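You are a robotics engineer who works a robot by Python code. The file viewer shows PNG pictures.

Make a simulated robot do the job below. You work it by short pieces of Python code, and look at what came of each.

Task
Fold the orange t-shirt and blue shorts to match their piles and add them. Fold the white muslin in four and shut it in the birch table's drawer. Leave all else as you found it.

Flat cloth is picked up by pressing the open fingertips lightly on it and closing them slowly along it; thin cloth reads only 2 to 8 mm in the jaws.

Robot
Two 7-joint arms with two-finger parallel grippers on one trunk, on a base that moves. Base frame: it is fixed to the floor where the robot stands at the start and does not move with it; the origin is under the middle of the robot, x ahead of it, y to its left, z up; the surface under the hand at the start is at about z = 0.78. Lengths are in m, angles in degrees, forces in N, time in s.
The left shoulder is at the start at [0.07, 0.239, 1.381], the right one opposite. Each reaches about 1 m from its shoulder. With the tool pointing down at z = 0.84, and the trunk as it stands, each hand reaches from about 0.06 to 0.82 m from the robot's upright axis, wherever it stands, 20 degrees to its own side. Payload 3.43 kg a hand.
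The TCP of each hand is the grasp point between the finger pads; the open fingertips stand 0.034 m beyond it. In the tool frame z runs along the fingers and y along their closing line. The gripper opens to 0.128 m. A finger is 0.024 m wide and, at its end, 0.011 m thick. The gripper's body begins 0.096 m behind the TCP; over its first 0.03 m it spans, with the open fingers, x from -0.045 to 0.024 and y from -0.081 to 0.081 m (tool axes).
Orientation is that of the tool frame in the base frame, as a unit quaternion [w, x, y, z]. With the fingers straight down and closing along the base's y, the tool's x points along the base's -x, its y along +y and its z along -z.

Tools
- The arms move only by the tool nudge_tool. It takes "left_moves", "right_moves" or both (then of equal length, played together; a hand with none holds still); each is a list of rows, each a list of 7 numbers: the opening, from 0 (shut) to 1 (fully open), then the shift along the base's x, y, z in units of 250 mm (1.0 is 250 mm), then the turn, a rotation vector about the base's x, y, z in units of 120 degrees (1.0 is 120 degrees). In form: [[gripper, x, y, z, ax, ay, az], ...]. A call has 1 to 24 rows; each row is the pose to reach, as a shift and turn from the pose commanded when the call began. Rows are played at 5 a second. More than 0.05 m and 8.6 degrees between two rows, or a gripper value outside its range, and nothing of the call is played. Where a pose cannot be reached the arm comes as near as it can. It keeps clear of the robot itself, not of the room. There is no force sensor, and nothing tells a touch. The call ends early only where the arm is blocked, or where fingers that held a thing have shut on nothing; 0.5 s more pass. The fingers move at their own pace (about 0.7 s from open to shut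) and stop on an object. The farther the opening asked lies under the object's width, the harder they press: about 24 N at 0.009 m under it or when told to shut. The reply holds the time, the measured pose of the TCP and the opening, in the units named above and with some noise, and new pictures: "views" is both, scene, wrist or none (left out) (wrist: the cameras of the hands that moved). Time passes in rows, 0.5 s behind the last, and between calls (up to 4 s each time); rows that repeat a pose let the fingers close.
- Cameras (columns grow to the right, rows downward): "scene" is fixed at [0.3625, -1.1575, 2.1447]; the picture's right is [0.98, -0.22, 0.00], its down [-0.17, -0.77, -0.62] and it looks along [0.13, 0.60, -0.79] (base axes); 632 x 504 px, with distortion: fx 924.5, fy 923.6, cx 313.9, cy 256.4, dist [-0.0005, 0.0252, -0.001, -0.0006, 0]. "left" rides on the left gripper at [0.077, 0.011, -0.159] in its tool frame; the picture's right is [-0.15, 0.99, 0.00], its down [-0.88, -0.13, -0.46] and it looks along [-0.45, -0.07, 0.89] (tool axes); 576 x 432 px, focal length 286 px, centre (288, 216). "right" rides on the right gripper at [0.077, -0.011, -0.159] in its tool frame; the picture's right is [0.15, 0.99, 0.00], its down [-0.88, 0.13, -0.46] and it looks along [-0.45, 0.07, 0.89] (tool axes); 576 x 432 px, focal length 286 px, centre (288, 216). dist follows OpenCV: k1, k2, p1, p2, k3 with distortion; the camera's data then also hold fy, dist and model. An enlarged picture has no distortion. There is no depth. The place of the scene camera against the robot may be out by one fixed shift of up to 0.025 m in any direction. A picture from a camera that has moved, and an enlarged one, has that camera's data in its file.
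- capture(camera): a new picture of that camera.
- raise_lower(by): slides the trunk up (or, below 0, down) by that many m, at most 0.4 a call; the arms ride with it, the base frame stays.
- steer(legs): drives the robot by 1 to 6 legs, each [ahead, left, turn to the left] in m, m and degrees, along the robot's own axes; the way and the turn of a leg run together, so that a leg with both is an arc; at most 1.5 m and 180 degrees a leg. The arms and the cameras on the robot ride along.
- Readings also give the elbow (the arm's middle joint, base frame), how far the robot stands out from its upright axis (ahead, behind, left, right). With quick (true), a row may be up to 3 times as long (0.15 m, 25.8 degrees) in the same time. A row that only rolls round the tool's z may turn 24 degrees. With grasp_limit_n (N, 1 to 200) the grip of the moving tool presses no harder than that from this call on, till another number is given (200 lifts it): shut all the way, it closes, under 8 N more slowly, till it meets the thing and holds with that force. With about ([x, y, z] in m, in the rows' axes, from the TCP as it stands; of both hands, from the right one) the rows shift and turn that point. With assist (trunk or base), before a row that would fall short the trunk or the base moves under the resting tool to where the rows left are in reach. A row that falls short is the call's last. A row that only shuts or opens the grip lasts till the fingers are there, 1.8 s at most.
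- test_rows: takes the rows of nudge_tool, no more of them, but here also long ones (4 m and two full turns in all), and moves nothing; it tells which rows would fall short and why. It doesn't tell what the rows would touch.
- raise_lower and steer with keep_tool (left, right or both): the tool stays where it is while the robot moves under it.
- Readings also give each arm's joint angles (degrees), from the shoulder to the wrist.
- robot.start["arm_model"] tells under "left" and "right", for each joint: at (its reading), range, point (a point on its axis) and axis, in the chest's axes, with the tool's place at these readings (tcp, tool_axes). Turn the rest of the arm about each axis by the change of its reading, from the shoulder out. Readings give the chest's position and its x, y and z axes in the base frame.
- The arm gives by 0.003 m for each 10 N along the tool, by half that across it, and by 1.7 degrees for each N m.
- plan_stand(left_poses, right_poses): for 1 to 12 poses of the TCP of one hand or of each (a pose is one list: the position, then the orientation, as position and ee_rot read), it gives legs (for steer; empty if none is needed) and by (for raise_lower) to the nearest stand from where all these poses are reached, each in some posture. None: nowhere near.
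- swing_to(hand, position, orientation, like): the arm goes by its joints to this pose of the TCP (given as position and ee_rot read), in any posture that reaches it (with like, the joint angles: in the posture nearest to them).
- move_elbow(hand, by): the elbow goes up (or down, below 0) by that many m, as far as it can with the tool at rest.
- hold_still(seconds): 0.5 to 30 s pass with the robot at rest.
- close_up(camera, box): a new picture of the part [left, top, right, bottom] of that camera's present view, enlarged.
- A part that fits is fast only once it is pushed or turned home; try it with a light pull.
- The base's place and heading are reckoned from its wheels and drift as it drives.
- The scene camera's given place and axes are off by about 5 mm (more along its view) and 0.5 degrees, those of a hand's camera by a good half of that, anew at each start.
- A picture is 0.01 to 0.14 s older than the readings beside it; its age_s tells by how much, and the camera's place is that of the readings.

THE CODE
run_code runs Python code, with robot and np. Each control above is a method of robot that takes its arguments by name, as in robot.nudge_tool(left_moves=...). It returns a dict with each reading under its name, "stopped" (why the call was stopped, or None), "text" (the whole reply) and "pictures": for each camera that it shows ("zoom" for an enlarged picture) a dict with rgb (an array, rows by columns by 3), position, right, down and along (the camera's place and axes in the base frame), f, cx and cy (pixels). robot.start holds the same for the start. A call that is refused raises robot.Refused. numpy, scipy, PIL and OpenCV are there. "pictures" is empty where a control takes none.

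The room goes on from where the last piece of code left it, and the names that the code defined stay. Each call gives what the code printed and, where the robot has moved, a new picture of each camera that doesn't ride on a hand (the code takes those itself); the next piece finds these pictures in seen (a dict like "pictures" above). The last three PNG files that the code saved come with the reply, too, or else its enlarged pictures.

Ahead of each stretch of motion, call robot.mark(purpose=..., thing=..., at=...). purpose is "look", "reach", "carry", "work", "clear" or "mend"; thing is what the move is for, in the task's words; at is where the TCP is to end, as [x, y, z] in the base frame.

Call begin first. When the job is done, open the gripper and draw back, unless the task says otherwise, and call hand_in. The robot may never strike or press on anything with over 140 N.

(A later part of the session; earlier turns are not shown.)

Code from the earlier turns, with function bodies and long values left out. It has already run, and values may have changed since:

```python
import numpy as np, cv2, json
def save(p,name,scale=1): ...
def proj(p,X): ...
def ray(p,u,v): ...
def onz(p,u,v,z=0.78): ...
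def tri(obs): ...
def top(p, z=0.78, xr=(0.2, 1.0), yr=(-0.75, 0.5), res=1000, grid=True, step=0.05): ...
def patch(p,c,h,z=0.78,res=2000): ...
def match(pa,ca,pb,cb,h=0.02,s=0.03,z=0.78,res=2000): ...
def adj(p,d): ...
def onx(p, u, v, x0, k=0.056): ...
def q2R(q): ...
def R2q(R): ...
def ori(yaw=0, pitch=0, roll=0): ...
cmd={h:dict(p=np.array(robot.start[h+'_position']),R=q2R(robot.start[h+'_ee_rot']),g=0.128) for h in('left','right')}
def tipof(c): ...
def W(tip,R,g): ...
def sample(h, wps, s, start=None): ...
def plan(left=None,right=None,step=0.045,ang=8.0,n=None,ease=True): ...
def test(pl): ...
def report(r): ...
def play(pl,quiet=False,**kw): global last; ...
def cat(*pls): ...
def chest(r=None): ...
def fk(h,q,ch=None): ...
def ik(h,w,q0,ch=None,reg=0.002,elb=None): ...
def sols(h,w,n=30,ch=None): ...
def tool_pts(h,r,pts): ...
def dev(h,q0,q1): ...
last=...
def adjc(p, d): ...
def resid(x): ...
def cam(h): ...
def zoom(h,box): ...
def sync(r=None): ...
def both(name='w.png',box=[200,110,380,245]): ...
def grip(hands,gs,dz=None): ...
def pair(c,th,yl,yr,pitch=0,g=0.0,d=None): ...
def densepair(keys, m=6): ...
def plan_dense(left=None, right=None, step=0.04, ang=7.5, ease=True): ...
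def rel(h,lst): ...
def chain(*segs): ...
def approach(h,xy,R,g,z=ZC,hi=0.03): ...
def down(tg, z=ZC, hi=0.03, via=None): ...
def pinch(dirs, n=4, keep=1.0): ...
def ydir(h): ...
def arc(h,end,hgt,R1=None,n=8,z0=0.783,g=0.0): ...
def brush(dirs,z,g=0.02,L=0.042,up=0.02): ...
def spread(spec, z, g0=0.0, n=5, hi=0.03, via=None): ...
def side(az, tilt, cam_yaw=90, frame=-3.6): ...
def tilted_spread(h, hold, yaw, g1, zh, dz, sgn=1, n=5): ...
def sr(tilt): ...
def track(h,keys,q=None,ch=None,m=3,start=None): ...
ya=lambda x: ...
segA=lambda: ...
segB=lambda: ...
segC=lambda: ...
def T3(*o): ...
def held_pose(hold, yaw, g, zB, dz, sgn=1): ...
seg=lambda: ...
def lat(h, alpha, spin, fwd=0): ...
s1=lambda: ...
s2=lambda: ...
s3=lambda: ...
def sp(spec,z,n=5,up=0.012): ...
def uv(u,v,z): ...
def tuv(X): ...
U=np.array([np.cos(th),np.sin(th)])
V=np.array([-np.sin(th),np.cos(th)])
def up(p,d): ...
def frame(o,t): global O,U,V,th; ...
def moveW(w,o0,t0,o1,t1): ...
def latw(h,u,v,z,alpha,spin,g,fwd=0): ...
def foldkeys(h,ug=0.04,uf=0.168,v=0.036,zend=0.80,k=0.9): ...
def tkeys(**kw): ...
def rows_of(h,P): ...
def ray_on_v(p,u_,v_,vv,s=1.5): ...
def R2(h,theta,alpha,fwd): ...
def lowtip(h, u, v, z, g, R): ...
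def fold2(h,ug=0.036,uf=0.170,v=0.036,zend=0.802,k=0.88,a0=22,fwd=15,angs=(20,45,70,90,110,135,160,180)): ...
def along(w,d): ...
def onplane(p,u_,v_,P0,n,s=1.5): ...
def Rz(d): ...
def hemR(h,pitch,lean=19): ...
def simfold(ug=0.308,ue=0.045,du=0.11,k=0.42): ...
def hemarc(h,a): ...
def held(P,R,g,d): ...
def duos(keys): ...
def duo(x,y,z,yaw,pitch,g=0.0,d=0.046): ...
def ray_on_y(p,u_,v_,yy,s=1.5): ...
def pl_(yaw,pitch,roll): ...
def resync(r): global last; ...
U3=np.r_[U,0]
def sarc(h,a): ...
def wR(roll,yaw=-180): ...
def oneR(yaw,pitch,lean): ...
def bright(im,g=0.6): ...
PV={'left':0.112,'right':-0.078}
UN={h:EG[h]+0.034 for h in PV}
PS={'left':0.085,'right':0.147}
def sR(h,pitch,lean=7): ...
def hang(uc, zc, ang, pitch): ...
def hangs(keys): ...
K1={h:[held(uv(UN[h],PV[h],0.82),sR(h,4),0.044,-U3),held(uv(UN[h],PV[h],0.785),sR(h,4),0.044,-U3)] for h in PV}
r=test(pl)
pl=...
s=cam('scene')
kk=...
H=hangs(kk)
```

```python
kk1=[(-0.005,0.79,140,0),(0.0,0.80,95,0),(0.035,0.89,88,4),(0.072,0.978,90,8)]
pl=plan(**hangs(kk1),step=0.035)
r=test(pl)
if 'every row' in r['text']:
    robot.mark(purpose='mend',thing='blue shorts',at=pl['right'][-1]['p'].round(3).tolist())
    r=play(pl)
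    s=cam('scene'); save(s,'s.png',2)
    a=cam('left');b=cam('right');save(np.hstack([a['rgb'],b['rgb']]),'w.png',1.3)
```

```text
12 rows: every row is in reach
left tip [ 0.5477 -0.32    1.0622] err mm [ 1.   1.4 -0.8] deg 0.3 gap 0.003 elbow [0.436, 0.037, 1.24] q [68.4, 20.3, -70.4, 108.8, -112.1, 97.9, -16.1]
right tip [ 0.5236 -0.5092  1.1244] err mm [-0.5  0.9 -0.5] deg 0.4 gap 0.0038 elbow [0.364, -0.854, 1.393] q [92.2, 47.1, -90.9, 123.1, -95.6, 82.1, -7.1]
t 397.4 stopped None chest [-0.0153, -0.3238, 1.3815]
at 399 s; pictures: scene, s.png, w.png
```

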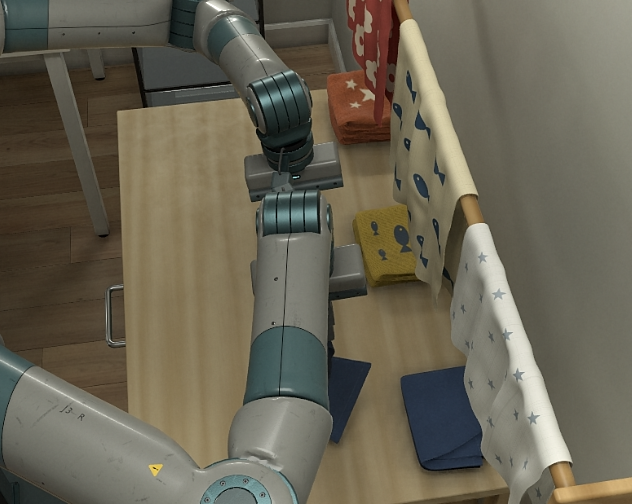

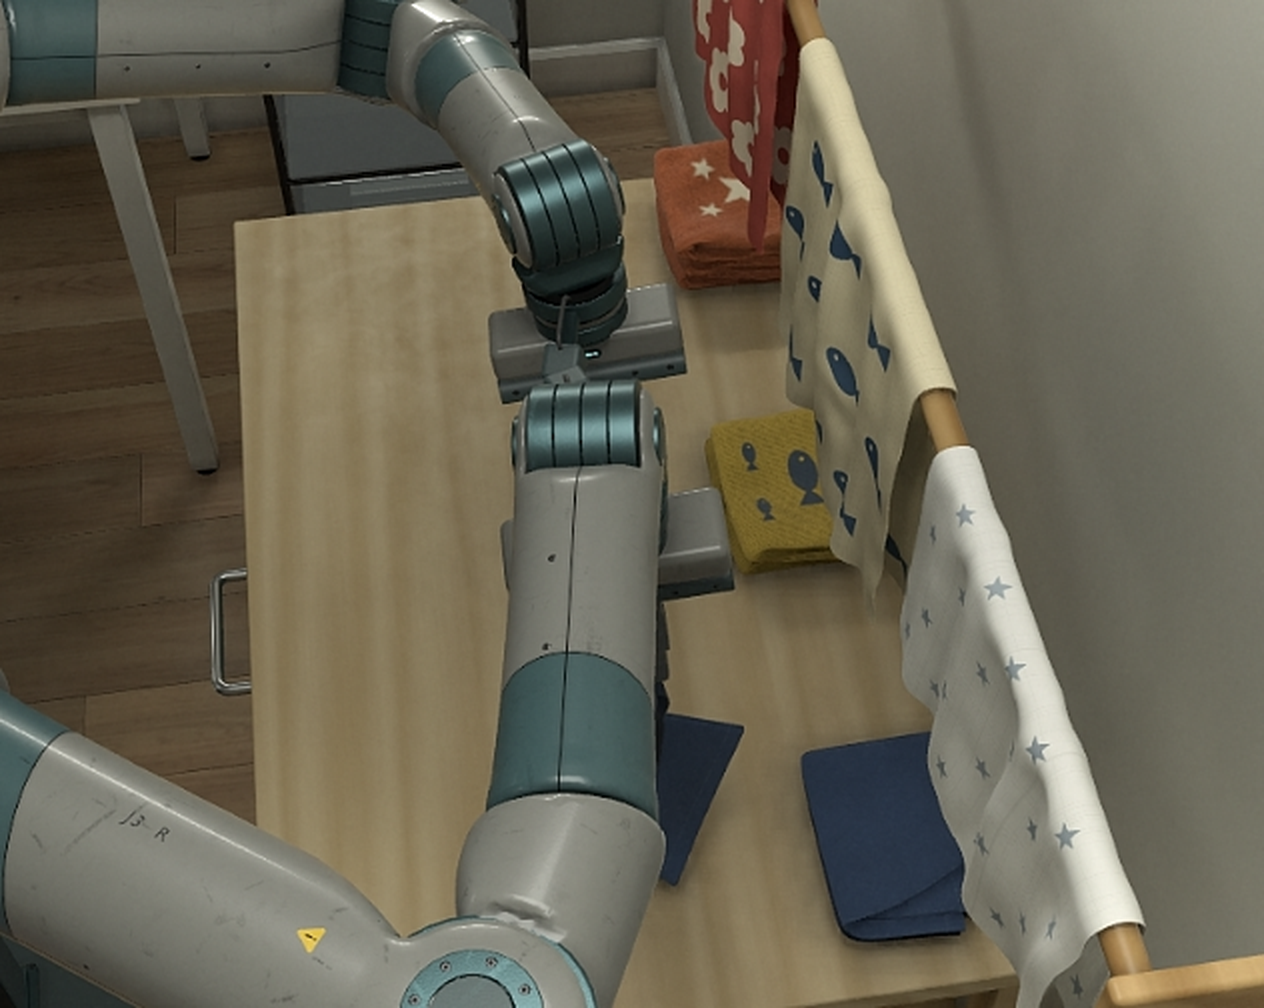

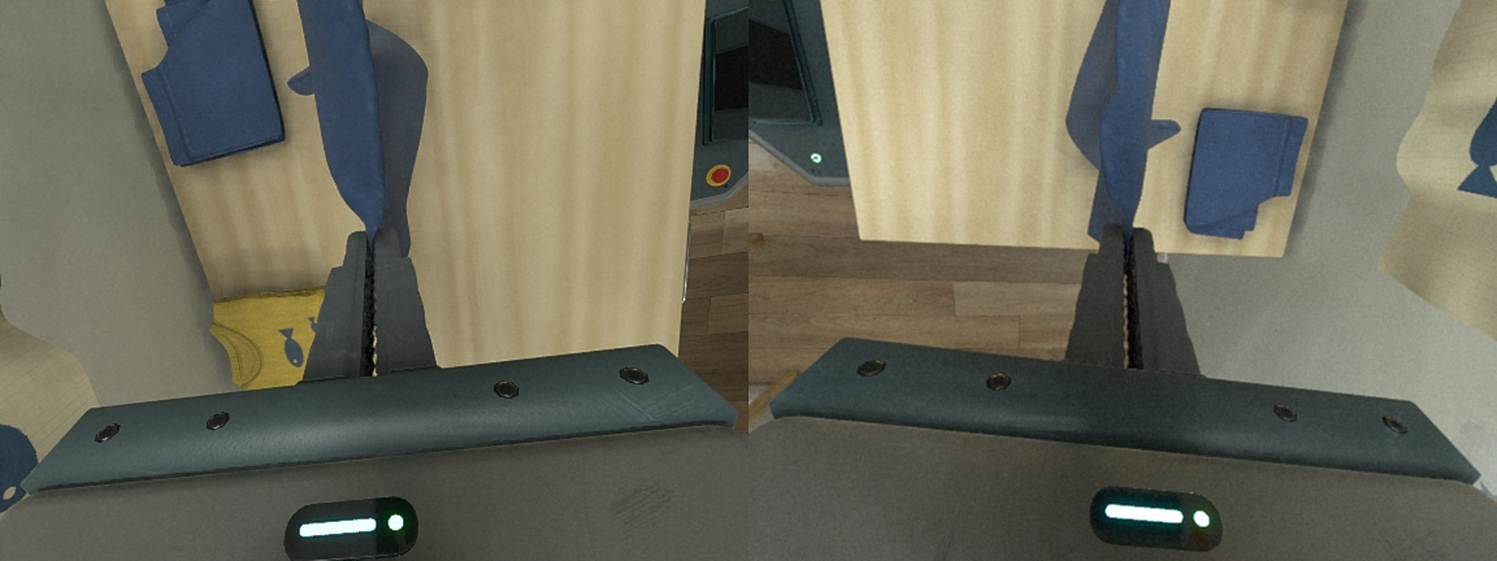

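```python
za=zoom('left',[190,0,400,200]); zb=zoom('right',[190,0,400,200])
save(np.hstack([bright(za['rgb']),bright(zb['rgb'])]),'w.png',1.3)
zs=zoom('scene',[280,300,440,470]); save(bright(zs['rgb']),'z.png',1.3)
print(za['rgb'].shape,zb['rgb'].shape,zs['rgb'].shape)
```

```text
(432, 576, 3) (432, 576, 3) (504, 632, 3)
at 399 s; pictures: w.png, z.png
```

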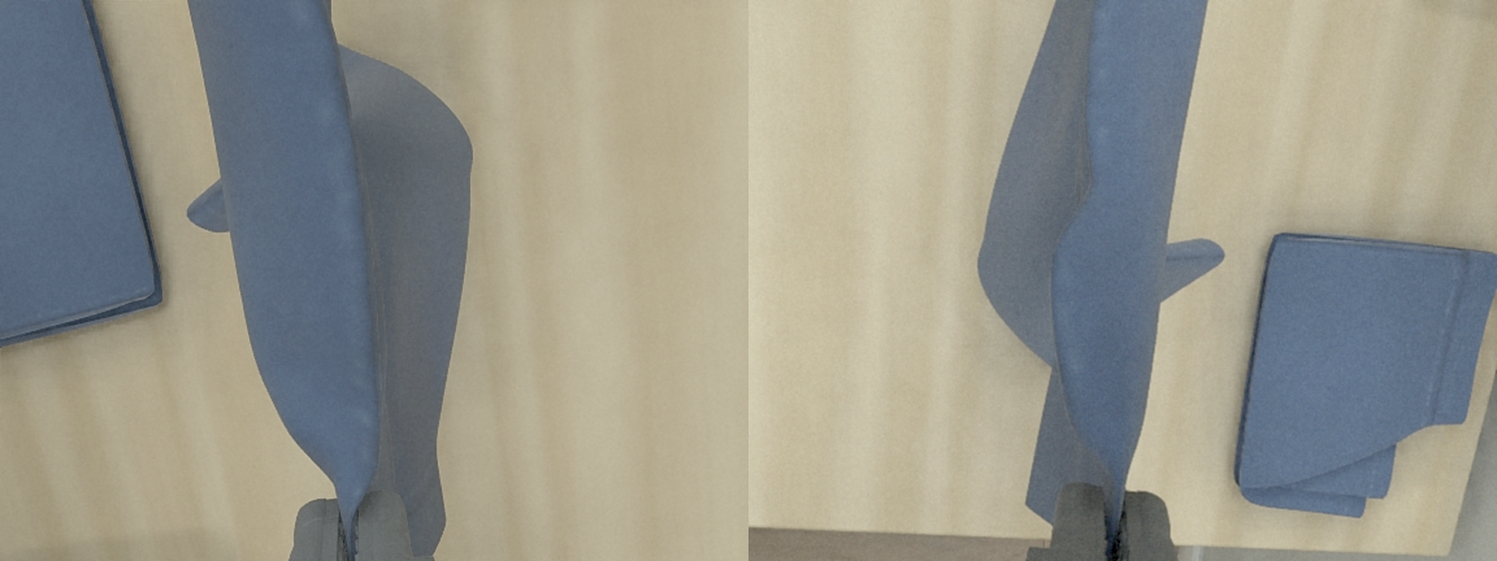

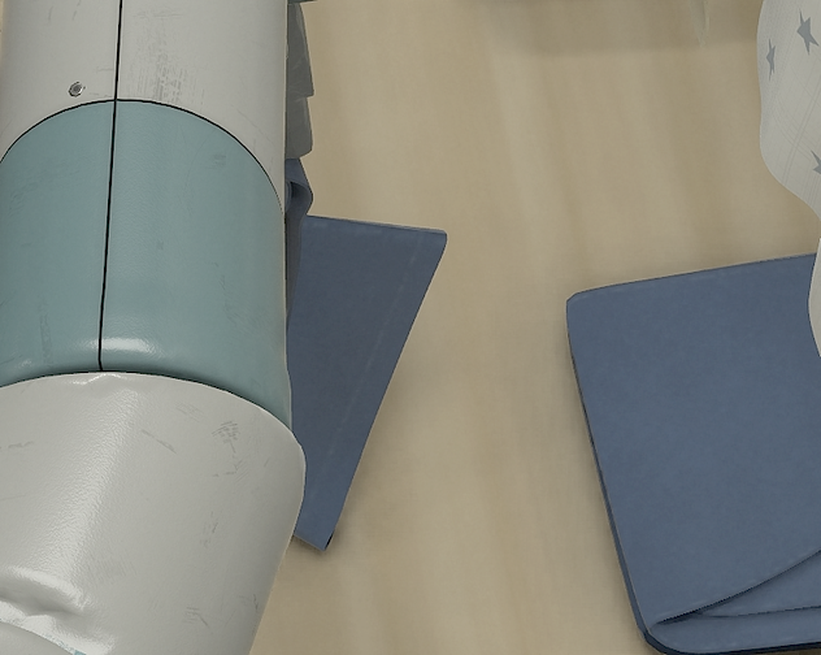

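```python
A=T3((zs,445,233,1.3),(za,188,213,1.3),(zb,1223-749,255,1.3)); print(tuv(A))
for z in(0.78,0.79,0.8): print(z,tuv(onz(zs,325/1.3,548/1.3,z)))
B=T3((za,472,150,1.3),(zb,979-749,262,1.3)); print(tuv(B))
C=T3((za,340,45,1.3),(zb,1052-749,367,1.3)); print(tuv(C))
```

```text
[ 0.6165 -0.4339  0.9025] [0.0019 0.0015 0.0008]
[0.1546 0.0084 0.9025]
0.78 [ 0.102  -0.0643  0.78  ]
0.79 [ 0.1012 -0.0692  0.79  ]
0.8 [ 0.1004 -0.0741  0.8   ]
[ 0.4964 -0.4375  0.8126] [0.0008 0.0008]
[ 0.0358 -0.0093  0.8126]
[ 0.5416 -0.4943  0.8261] [0.0032 0.0032]
[ 0.0874 -0.0604  0.8261]
at 399 s; pictures: none, as the robot has not moved
```

```python
kk2=[(0.035,0.955,92,6),(-0.005,0.91,94,3),(-0.055,0.855,97,0),(-0.10,0.80,100,0)]
pl=plan(**hangs(kk2),step=0.025)
r=test(pl)
if 'every row' in r['text']:
    robot.mark(purpose='mend',thing='blue shorts',at=pl['right'][-1]['p'].round(3).tolist())
    r=play(pl)
    s=cam('scene'); save(s,'s.png',2)
    a=cam('left');b=cam('right');save(np.hstack([a['rgb'],b['rgb']]),'w.png',1.3)
    save(top(s,0.783,(0.2,0.7),(-0.65,-0.15),1600),'t.png')
```

```text
12 rows: every row is in reach
left tip [ 0.3618 -0.2976  0.8832] err mm [ 0.3  1.5 -0.5] deg 0.3 gap 0.003 elbow [0.35, 0.071, 1.117] q [48.3, 25.4, -83.6, 123.6, -128.3, 92.7, -4.1]
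right tip [ 0.3271 -0.4858  0.945 ] err mm [-0.9  0.7  0.2] deg 0.3 gap 0.0035 elbow [0.343, -0.8519, 1.264] q [69.8, 46.7, -103.7, 142.3, -123.2, 77.5, 16.1]
t 401.8 stopped None chest [-0.0166, -0.3236, 1.3807]
at 402 s; pictures: scene, s.png, w.png, t.png
```

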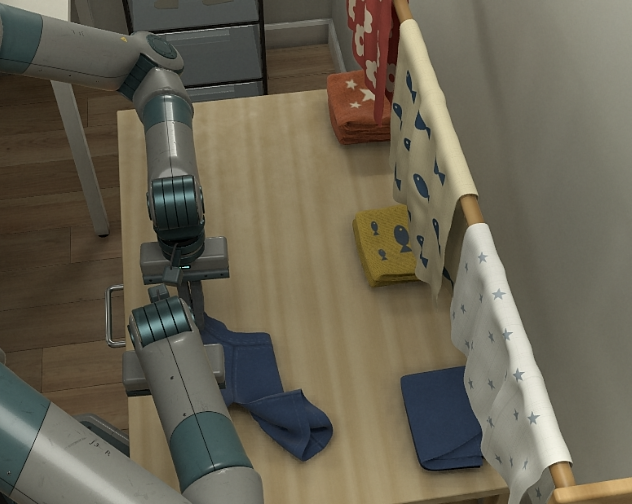

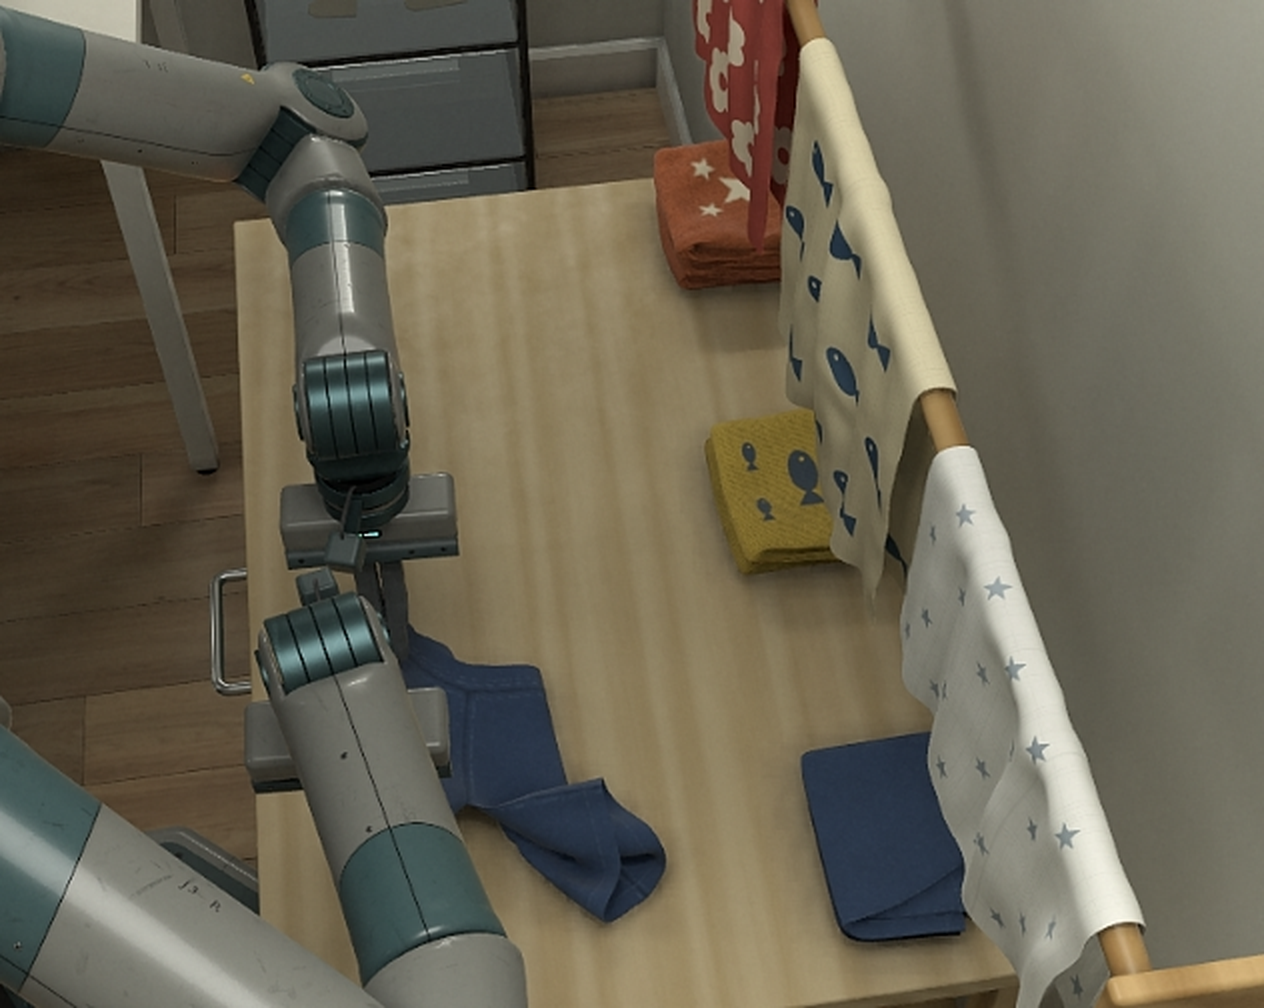

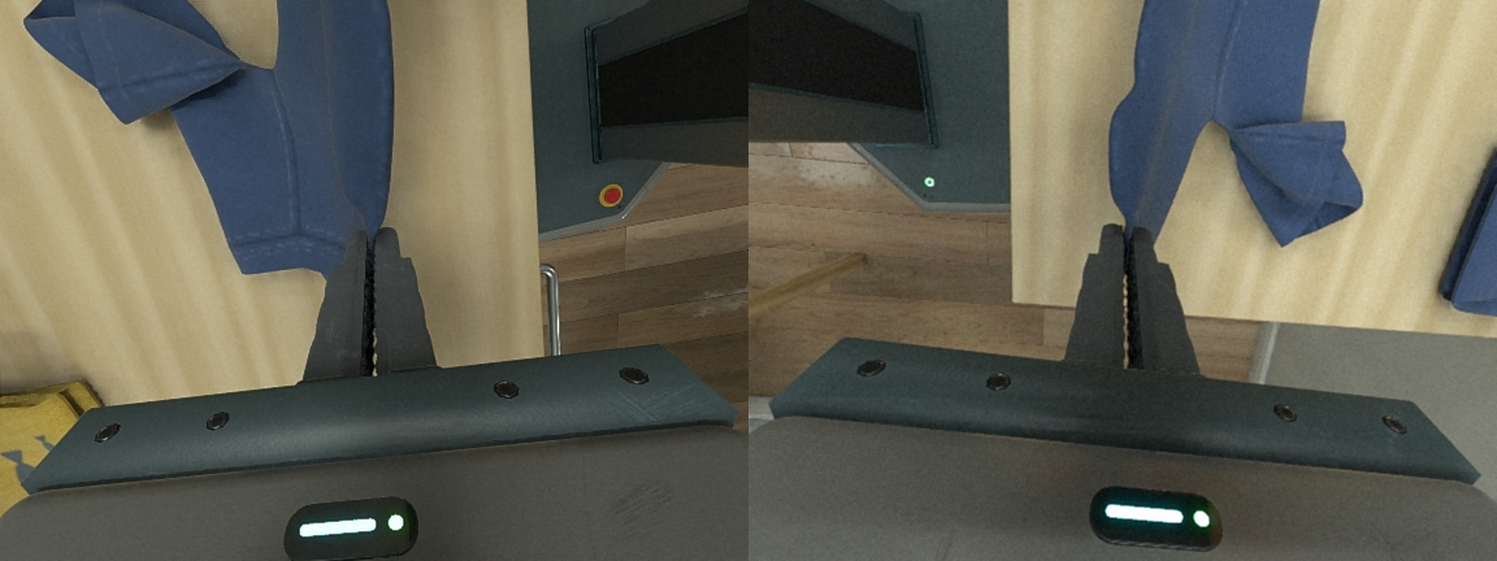

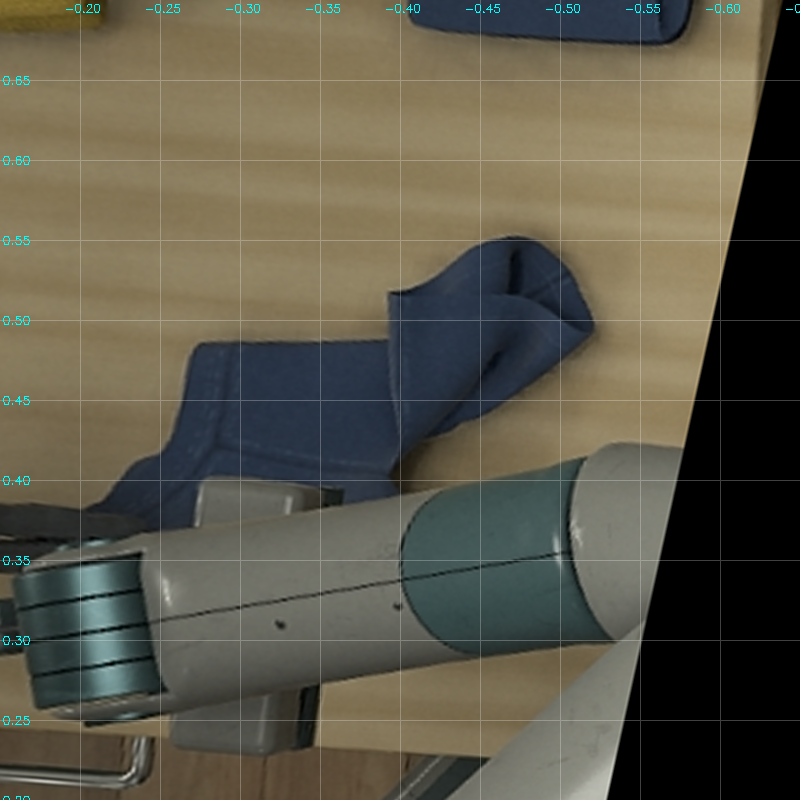

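```python
za=zoom('left',[0,0,260,195]); zb=zoom('right',[300,40,520,205])
save(np.hstack([bright(za['rgb']),bright(zb['rgb'])]),'w.png',1.3)
zs=zoom('scene',[200,320,380,470]); save(bright(zs['rgb']),'z.png',1.8)
```

```text
at 402 s; pictures: w.png, z.png
```

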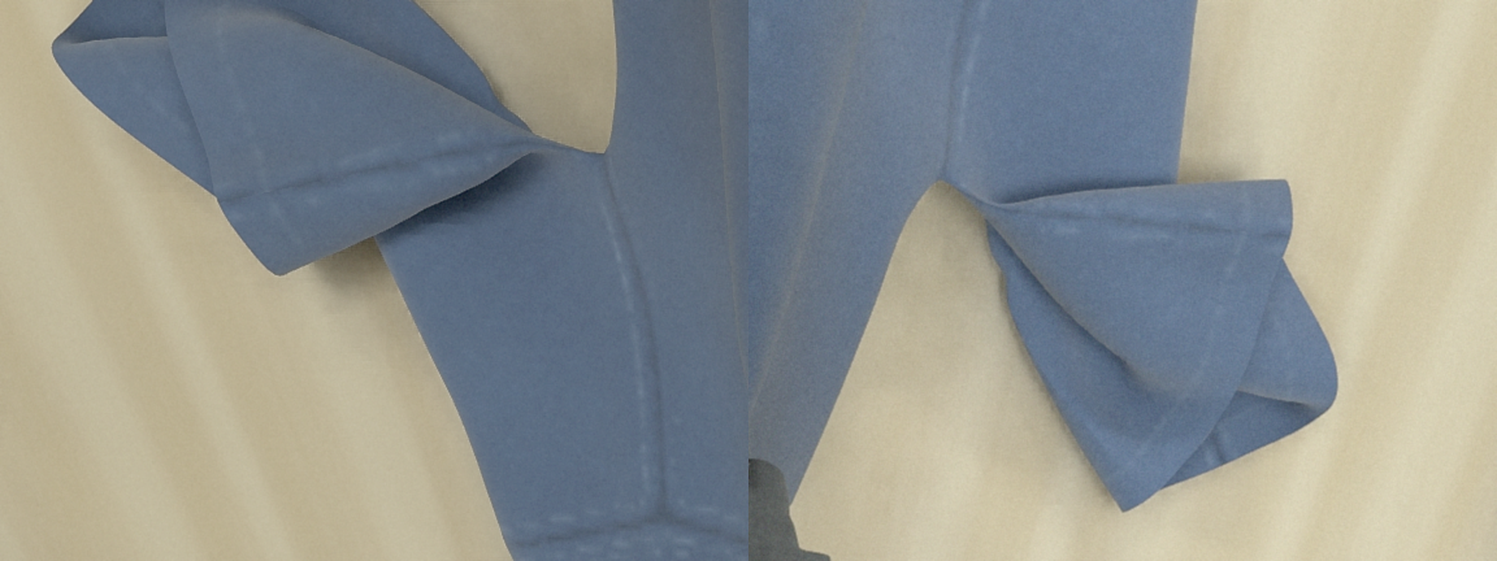

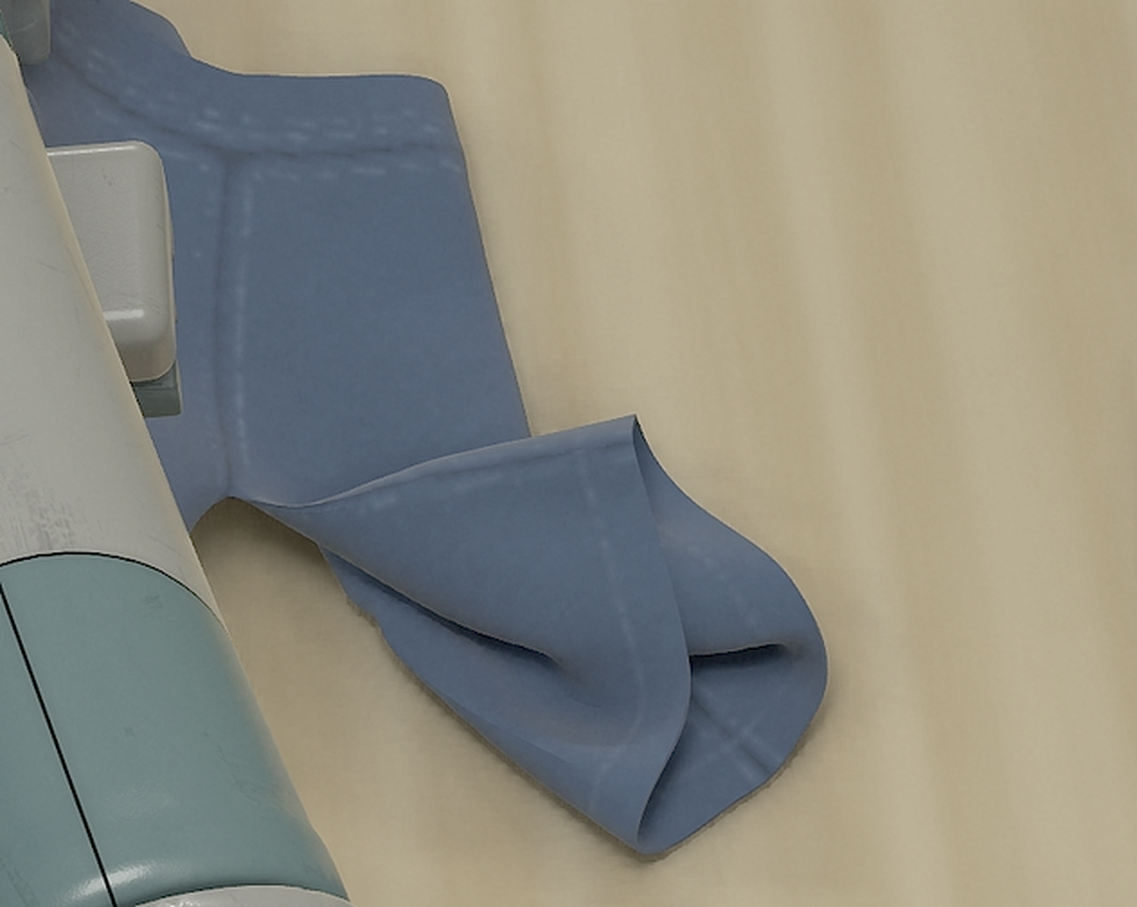

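```python
print('A');A=T3((zs,634,416,1.8),(za,279,274,1.3),(zb,1287-749,181,1.3))
print('crotch');CR=T3((zs,231,497,1.8),(za,604,154,1.3),(zb,944-749,180,1.3))
print('foldend');FE=T3((zs,647,853,1.8),(zb,1124-749,511,1.3))
print('outer');OC=T3((zs,826,660,1.8),(za,52,47,1.3),(zb,1336-749,398,1.3))
print('seam top');ST=T3((zs,232,160,1.8),(za,665,515,1.3))
print('inseam hem');IH=T3((za,218,200,1.3),(zb,1288-749,245,1.3))
print('kink');KK=T3((zs,305,507,1.8),(za,535,145,1.3),(zb,1000-749,207,1.3))
for nm,u,v in(('waist outer',445,85),('hip',529,435),('w mid',240,73)): print(nm,onz(zs,u/1.8,v/1.8,0.782).round(4))
print(np.linalg.norm(A-CR),np.linalg.norm(OC-CR),np.linalg.norm(FE-CR))
```

```text
A
[ 0.5133 -0.4095  0.8095] [0.002  0.0023 0.0008]
crotch
[ 0.4021 -0.4126  0.8147] [0.0021 0.002  0.0001]
foldend
[ 0.4919 -0.5249  0.788 ] [0.002 0.002]
outer
[ 0.5513 -0.4834  0.8005] [0.0024 0.002  0.004 ]
seam top
[ 0.4203 -0.3063  0.8114] [0.0017 0.0017]
inseam hem
[ 0.5107 -0.4295  0.8227] [0.0004 0.0004]
kink
[ 0.4208 -0.42    0.8146] [0.0022 0.0022 0.0002]
waist outer [ 0.487  -0.2745  0.782 ]
hip [ 0.4882 -0.3922  0.782 ]
w mid [ 0.4299 -0.2578  0.782 ]
0.11134553131881784 0.16577234244554534 0.14617651417462987
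at 402 s; pictures: none, as the robot has not moved
```

```python
for kk3 in ([(-0.125,0.80,120,0),(-0.15,0.797,135,0),(-0.18,0.795,140,0)],[(-0.125,0.80,120,-5),(-0.15,0.797,140,-10),(-0.18,0.795,150,-12)]):
    H=hangs(kk3); print([tipof(H[h][-1]).round(3) for h in H])
    pl=plan(**H,step=0.02); r=test(pl)
```

```text
[array([ 0.232, -0.284,  0.85 ]), array([ 0.162, -0.467,  0.889])]
10 rows: right hand would fall short: row 2, 3, 4, 5, 6, 7, 8, 9, 10 (row 2: joint 4 at its end (1 is at the shoulder); short by 0.011 m and 0.0 degrees; the last pose is in reach with the trunk moved by -0.55 m; with assist the robot looks for a place from which the rows are in reach)
[array([ 0.223, -0.283,  0.838]), array([ 0.148, -0.465,  0.868])]
11 rows: right hand would fall short: row 3, 4, 5, 6, 7, 8, 9, 10, 11 (row 3: joint 4 at its end (1 is at the shoulder); short by 0.02 m and 1.0 degrees; the last pose is in reach with the trunk moved by 0.05 m; with assist the robot looks for a place from which the rows are in reach)
at 402 s; pictures: scene
```

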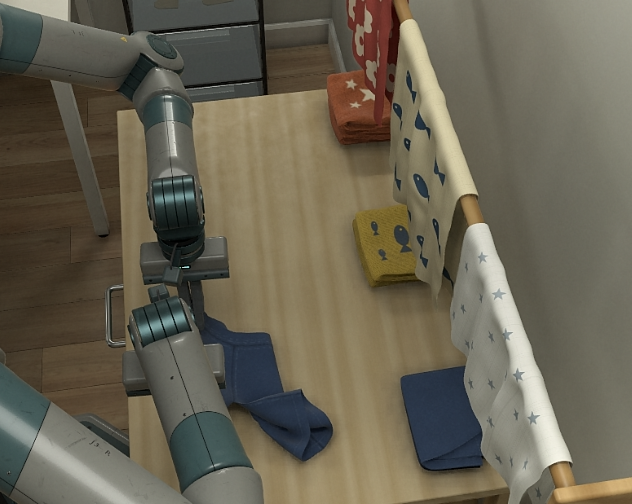

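```python
for kk3 in ([(-0.10,0.792,125,-8),(-0.11,0.788,152,-14),(-0.14,0.788,166,-16),(-0.17,0.788,168,-18)],):
    H=hangs(kk3); print([[tipof(w).round(3) for w in H[h]] for h in H])
    pl=plan(**H,step=0.02); r=test(pl)
print(robot.start['arm_model']['right'])
```

```text
[[array([ 0.328, -0.295,  0.862]), array([ 0.292, -0.291,  0.828]), array([ 0.254, -0.286,  0.809]), array([ 0.224, -0.283,  0.806])], [array([ 0.27 , -0.48 ,  0.912]), array([ 0.215, -0.473,  0.857]), array([ 0.172, -0.468,  0.824]), array([ 0.141, -0.464,  0.819])]]
13 rows: every row is in reach
{'at': [-0.8, 126.94, 27.65, 123.15, -45.78, 88.19, -137.79], 'range': [[-66.0, 170.0], [-23.0, 147.0], [-147.0, 147.0], [2.0, 144.0], [-164.0, 164.0], [-115.0, 115.0], [-172.0, 172.0]], 'point': [[0.0656, -0.1611, 0.0008], [0.0656, -0.2373, 0.0009], [0.0664, -0.3399, 0.0783], [0.0974, -0.5701, 0.2707], [0.1933, -0.5147, 0.2907], [0.363, -0.3612, 0.2845], [0.3634, -0.3613, 0.2295]], 'axis': [[0.0, -1.0, 0.0016], [-0.9999, 0.0, 0.0108], [0.0065, -0.7983, 0.6022], [-0.4565, 0.5335, 0.7121], [0.7414, 0.6705, -0.0271], [-0.6709, 0.7415, -0.0062], [0.0074, -0.0016, -1.0]], 'slides': [False, False, False, False, False, False, False], 'tcp': [0.3648, -0.3616, 0.0485], 'tool_axes': [[-1.0, 0.0012, -0.0074], [0.0012, 1.0, -0.0016], [0.0074, -0.0016, -1.0]]}
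at 402 s; pictures: scene
```

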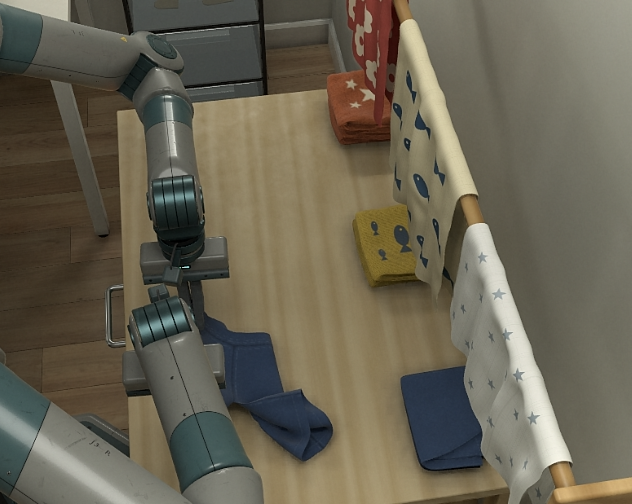

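```python
kk3=[(-0.10,0.792,125,-8),(-0.115,0.788,155,-14)]
pl=plan(**hangs(kk3),step=0.02)
robot.mark(purpose='mend',thing='blue shorts',at=pl['right'][-1]['p'].round(3).tolist())
r=play(pl)
s=cam('scene'); 
zs=zoom('scene',[130,280,380,480]); save(bright(zs['rgb']),'z.png',1.8)
a=cam('left');b=cam('right');save(np.hstack([a['rgb'],b['rgb']]),'w.png',1.3)
save(top(s,0.783,(0.15,0.65),(-0.65,-0.15),1600),'t.png')
```

```text
left tip [ 0.2853 -0.2887  0.8235] err mm [ 0.6  1.5 -0.5] deg 0.3 gap 0.003 elbow [0.317, 0.075, 1.084] q [41.8, 25.9, -85.4, 117.8, -121.7, 88.8, -7.2]
right tip [ 0.2056 -0.4709  0.8505] err mm [-0.7  1.1  0.3] deg 0.1 gap 0.0035 elbow [0.311, -0.839, 1.182] q [54.7, 44.2, -109.7, 137.7, -128.9, 71.3, 17.0]
t 404.2 stopped None chest [-0.0172, -0.3233, 1.3799]
at 404 s; pictures: scene, z.png, w.png, t.png
```

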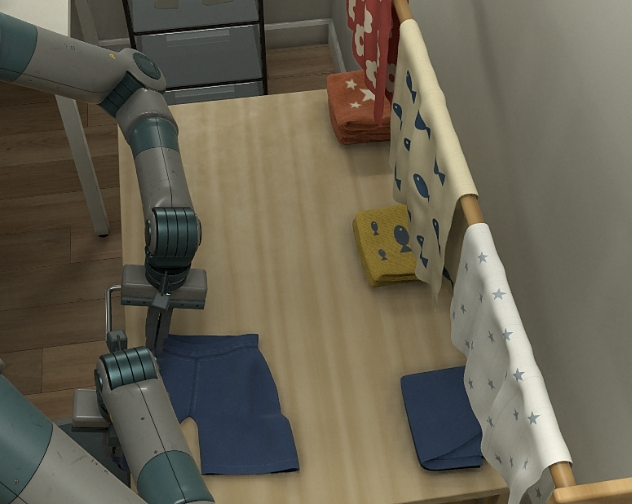

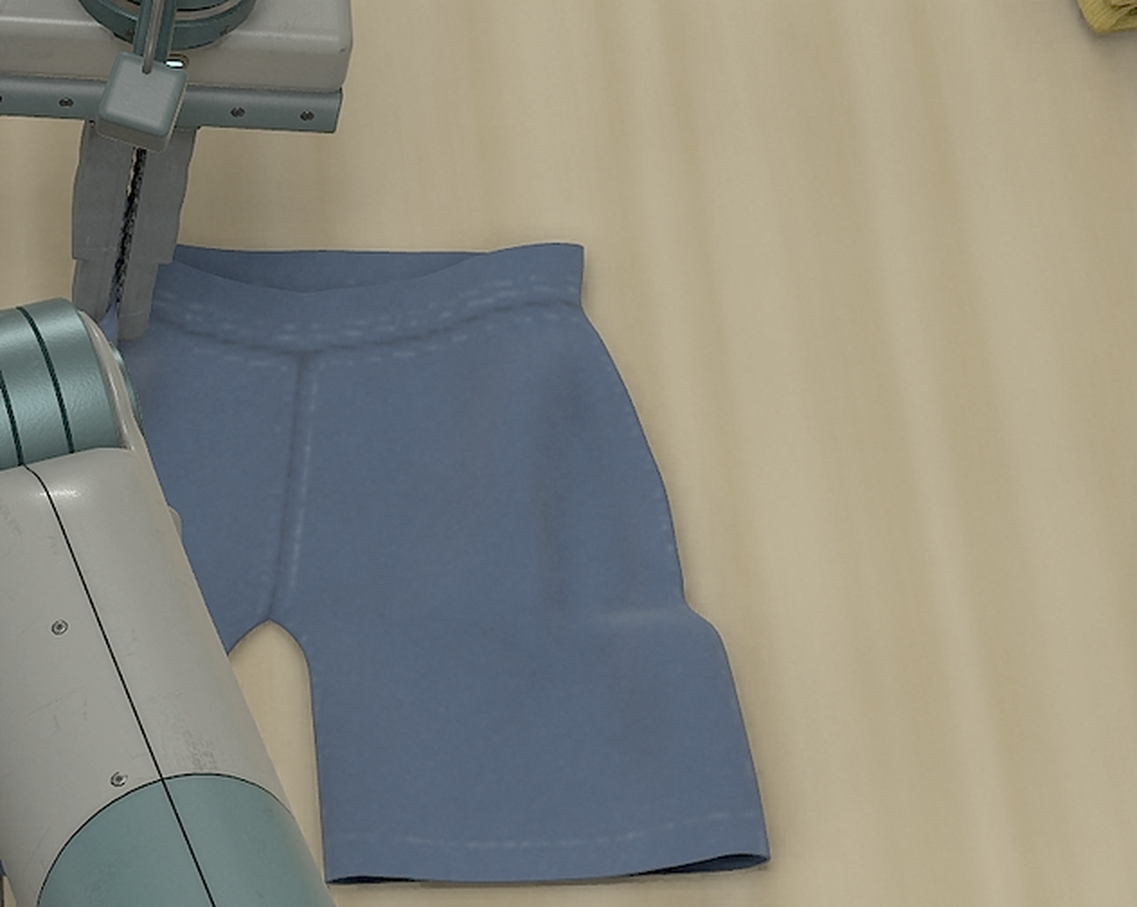

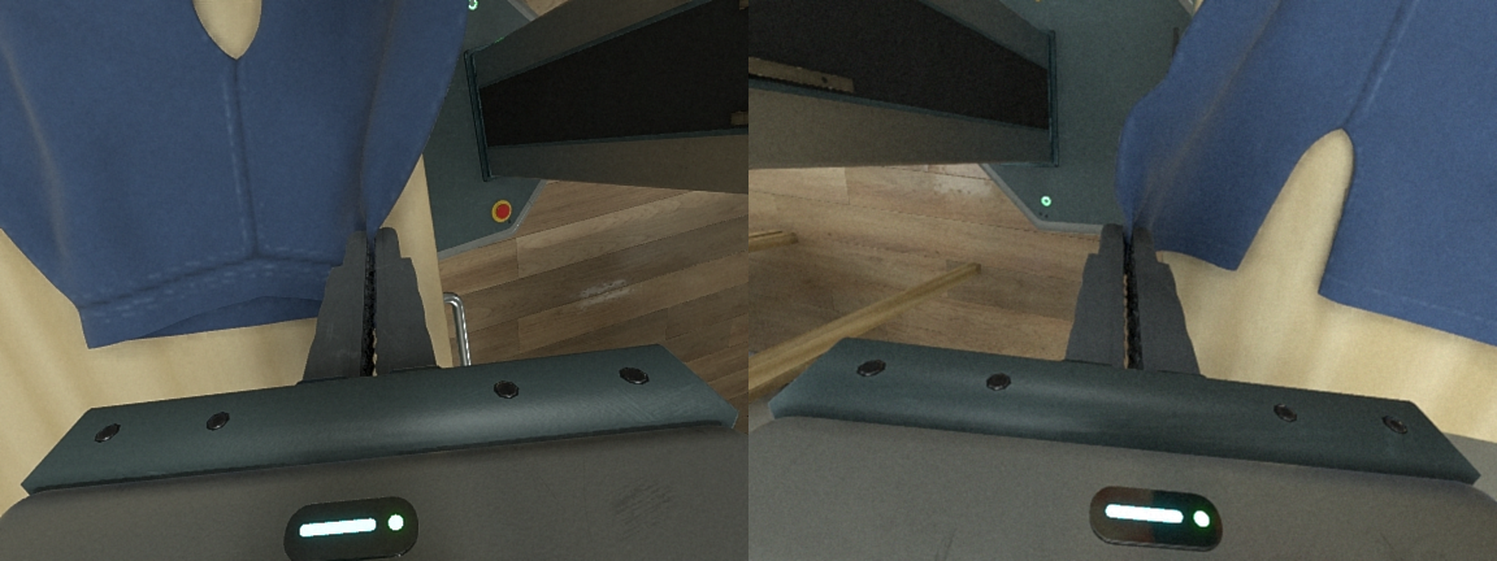

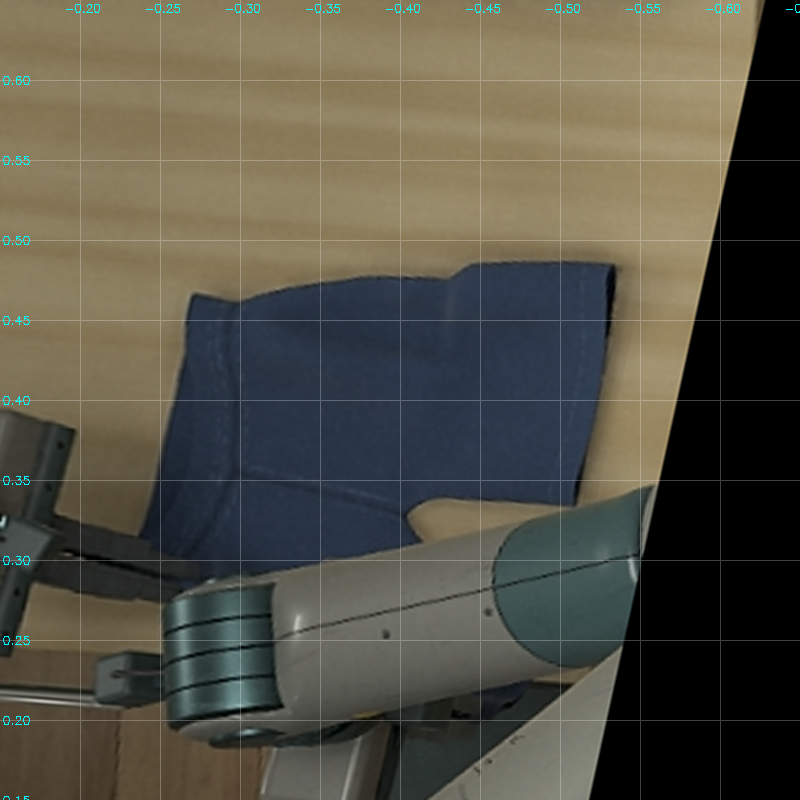

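```python
cr=T3((zs,270,620,1.8),(a,237,59,1.3),(b,1341-749,128,1.3))
st=T3((zs,304,353,1.8),(a,256,256,1.3))
wc=T3((zs,583,245,1.8),(a,88,349,1.3))
hi_=T3((zs,327,881,1.8),(b,1319-749,293,1.3))
ho=onz(zs,769/1.8,859/1.8,0.784); print('hem outer',ho)
d=st-cr; print('seam dir',np.degrees(np.arctan2(-d[0],d[1])))
print('waist edge',[onz(zs,u/1.8,v/1.8,0.781).round(4) for u,v in((240,250),(300,251),(400,252),(490,253))])
```

```text
[ 0.3257 -0.4038  0.78  ] [0.0031 0.002  0.0013]
[ 0.3545 -0.298   0.7847] [0.002 0.002]
[ 0.4667 -0.2741  0.7855] [0.0016 0.0016]
[ 0.3327 -0.5093  0.7815] [0.0021 0.0021]
hem outer [ 0.48530925 -0.53430503  0.784     ]
seam dir -15.269183315403282
waist edge [array([ 0.3388, -0.2435,  0.781 ]), array([ 0.3612, -0.2489,  0.781 ]), array([ 0.3986, -0.2576,  0.781 ]), array([ 0.4323, -0.2655,  0.781 ])]
at 404 s; pictures: none, as the robot has not moved
```

```python
frame((0.327,-0.404),-14.0)
U3=np.r_[U,0];V3=np.r_[V,0]
for n_,X in(('wc',wc),('hi',hi_),('ho',ho),('st',st),('L',tipof(cmd['left'])),('R',tipof(cmd['right']))): print(n_,tuv(X))
PV={'left':0.109,'right':-0.080}
def arcs(keys):
    out={h:[] for h in PV}
    for (uc,zc,ang,pitch,k) in keys:
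        t=np.radians(ang)
        for h in PV: out[h].append(W(uv(uc+k*PS[h]*np.cos(t),PV[h],zc+k*PS[h]*np.sin(t)),sR(h,pitch),0))
    return out
kf=[(0,0.783,120,-14,0.88),(0,0.783,88,-8,0.92),(0,0.785,50,-8,0.96),(-0.008,0.79,17,-12,1.0),(-0.010,0.800,0,-14,1.0)]
H=arcs(kf); print([[tipof(w).round(3) for w in H[h]] for h in H])
pl=plan(**H,step=0.025); r=test(pl)
```

```text
wc [0.1041 0.1598 0.7855]
hi [ 0.031  -0.1008  0.7815]
ho [ 0.1851 -0.0881  0.784 ]
st [0.0011 0.1095 0.7847]
L [-0.0687  0.1003  0.8239]
R [-0.1007 -0.0952  0.8501]
[[array([ 0.317, -0.289,  0.848]), array([ 0.356, -0.299,  0.861]), array([ 0.404, -0.311,  0.848]), array([ 0.424, -0.316,  0.815]), array([ 0.426, -0.316,  0.8  ])], [array([ 0.245, -0.466,  0.895]), array([ 0.312, -0.483,  0.918]), array([ 0.396, -0.504,  0.893]), array([ 0.436, -0.514,  0.833]), array([ 0.441, -0.515,  0.8  ])]]
15 rows: every row is in reach
at 404 s; pictures: scene
```

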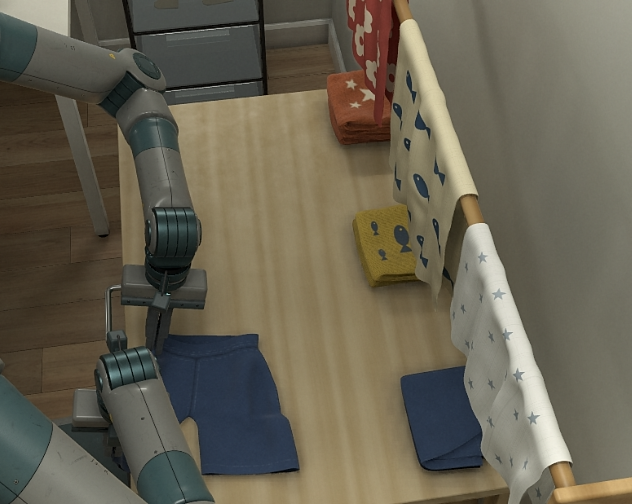

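```python
robot.mark(purpose='work',thing='blue shorts',at=pl['right'][-1]['p'].round(3).tolist())
r=play(pl)
s=cam('scene'); 
zs=zoom('scene',[130,280,380,480]); save(bright(zs['rgb']),'z.png',1.8)
a=cam('left');b=cam('right');save(np.hstack([bright(a['rgb']),bright(b['rgb'])]),'w.png',1.3)
save(top(s,0.785,(0.15,0.65),(-0.65,-0.15),1600),'t.png')
```

```text
left tip [ 0.4265 -0.3154  0.7996] err mm [ 0.2  1.  -0.3] deg 0.2 gap 0.003 elbow [0.371, 0.014, 1.114] q [49.9, 17.4, -83.5, 90.9, -112.9, 85.6, -31.3]
right tip [ 0.4392 -0.5142  0.8003] err mm [-1.5  0.6  0.4] deg 0.2 gap 0.0035 elbow [0.346, -0.826, 1.217] q [62.4, 42.1, -102.1, 100.8, -101.7, 61.4, -15.4]
t 408.2 stopped None chest [-0.0159, -0.3239, 1.3801]
at 408 s; pictures: scene, z.png, w.png, t.png
```

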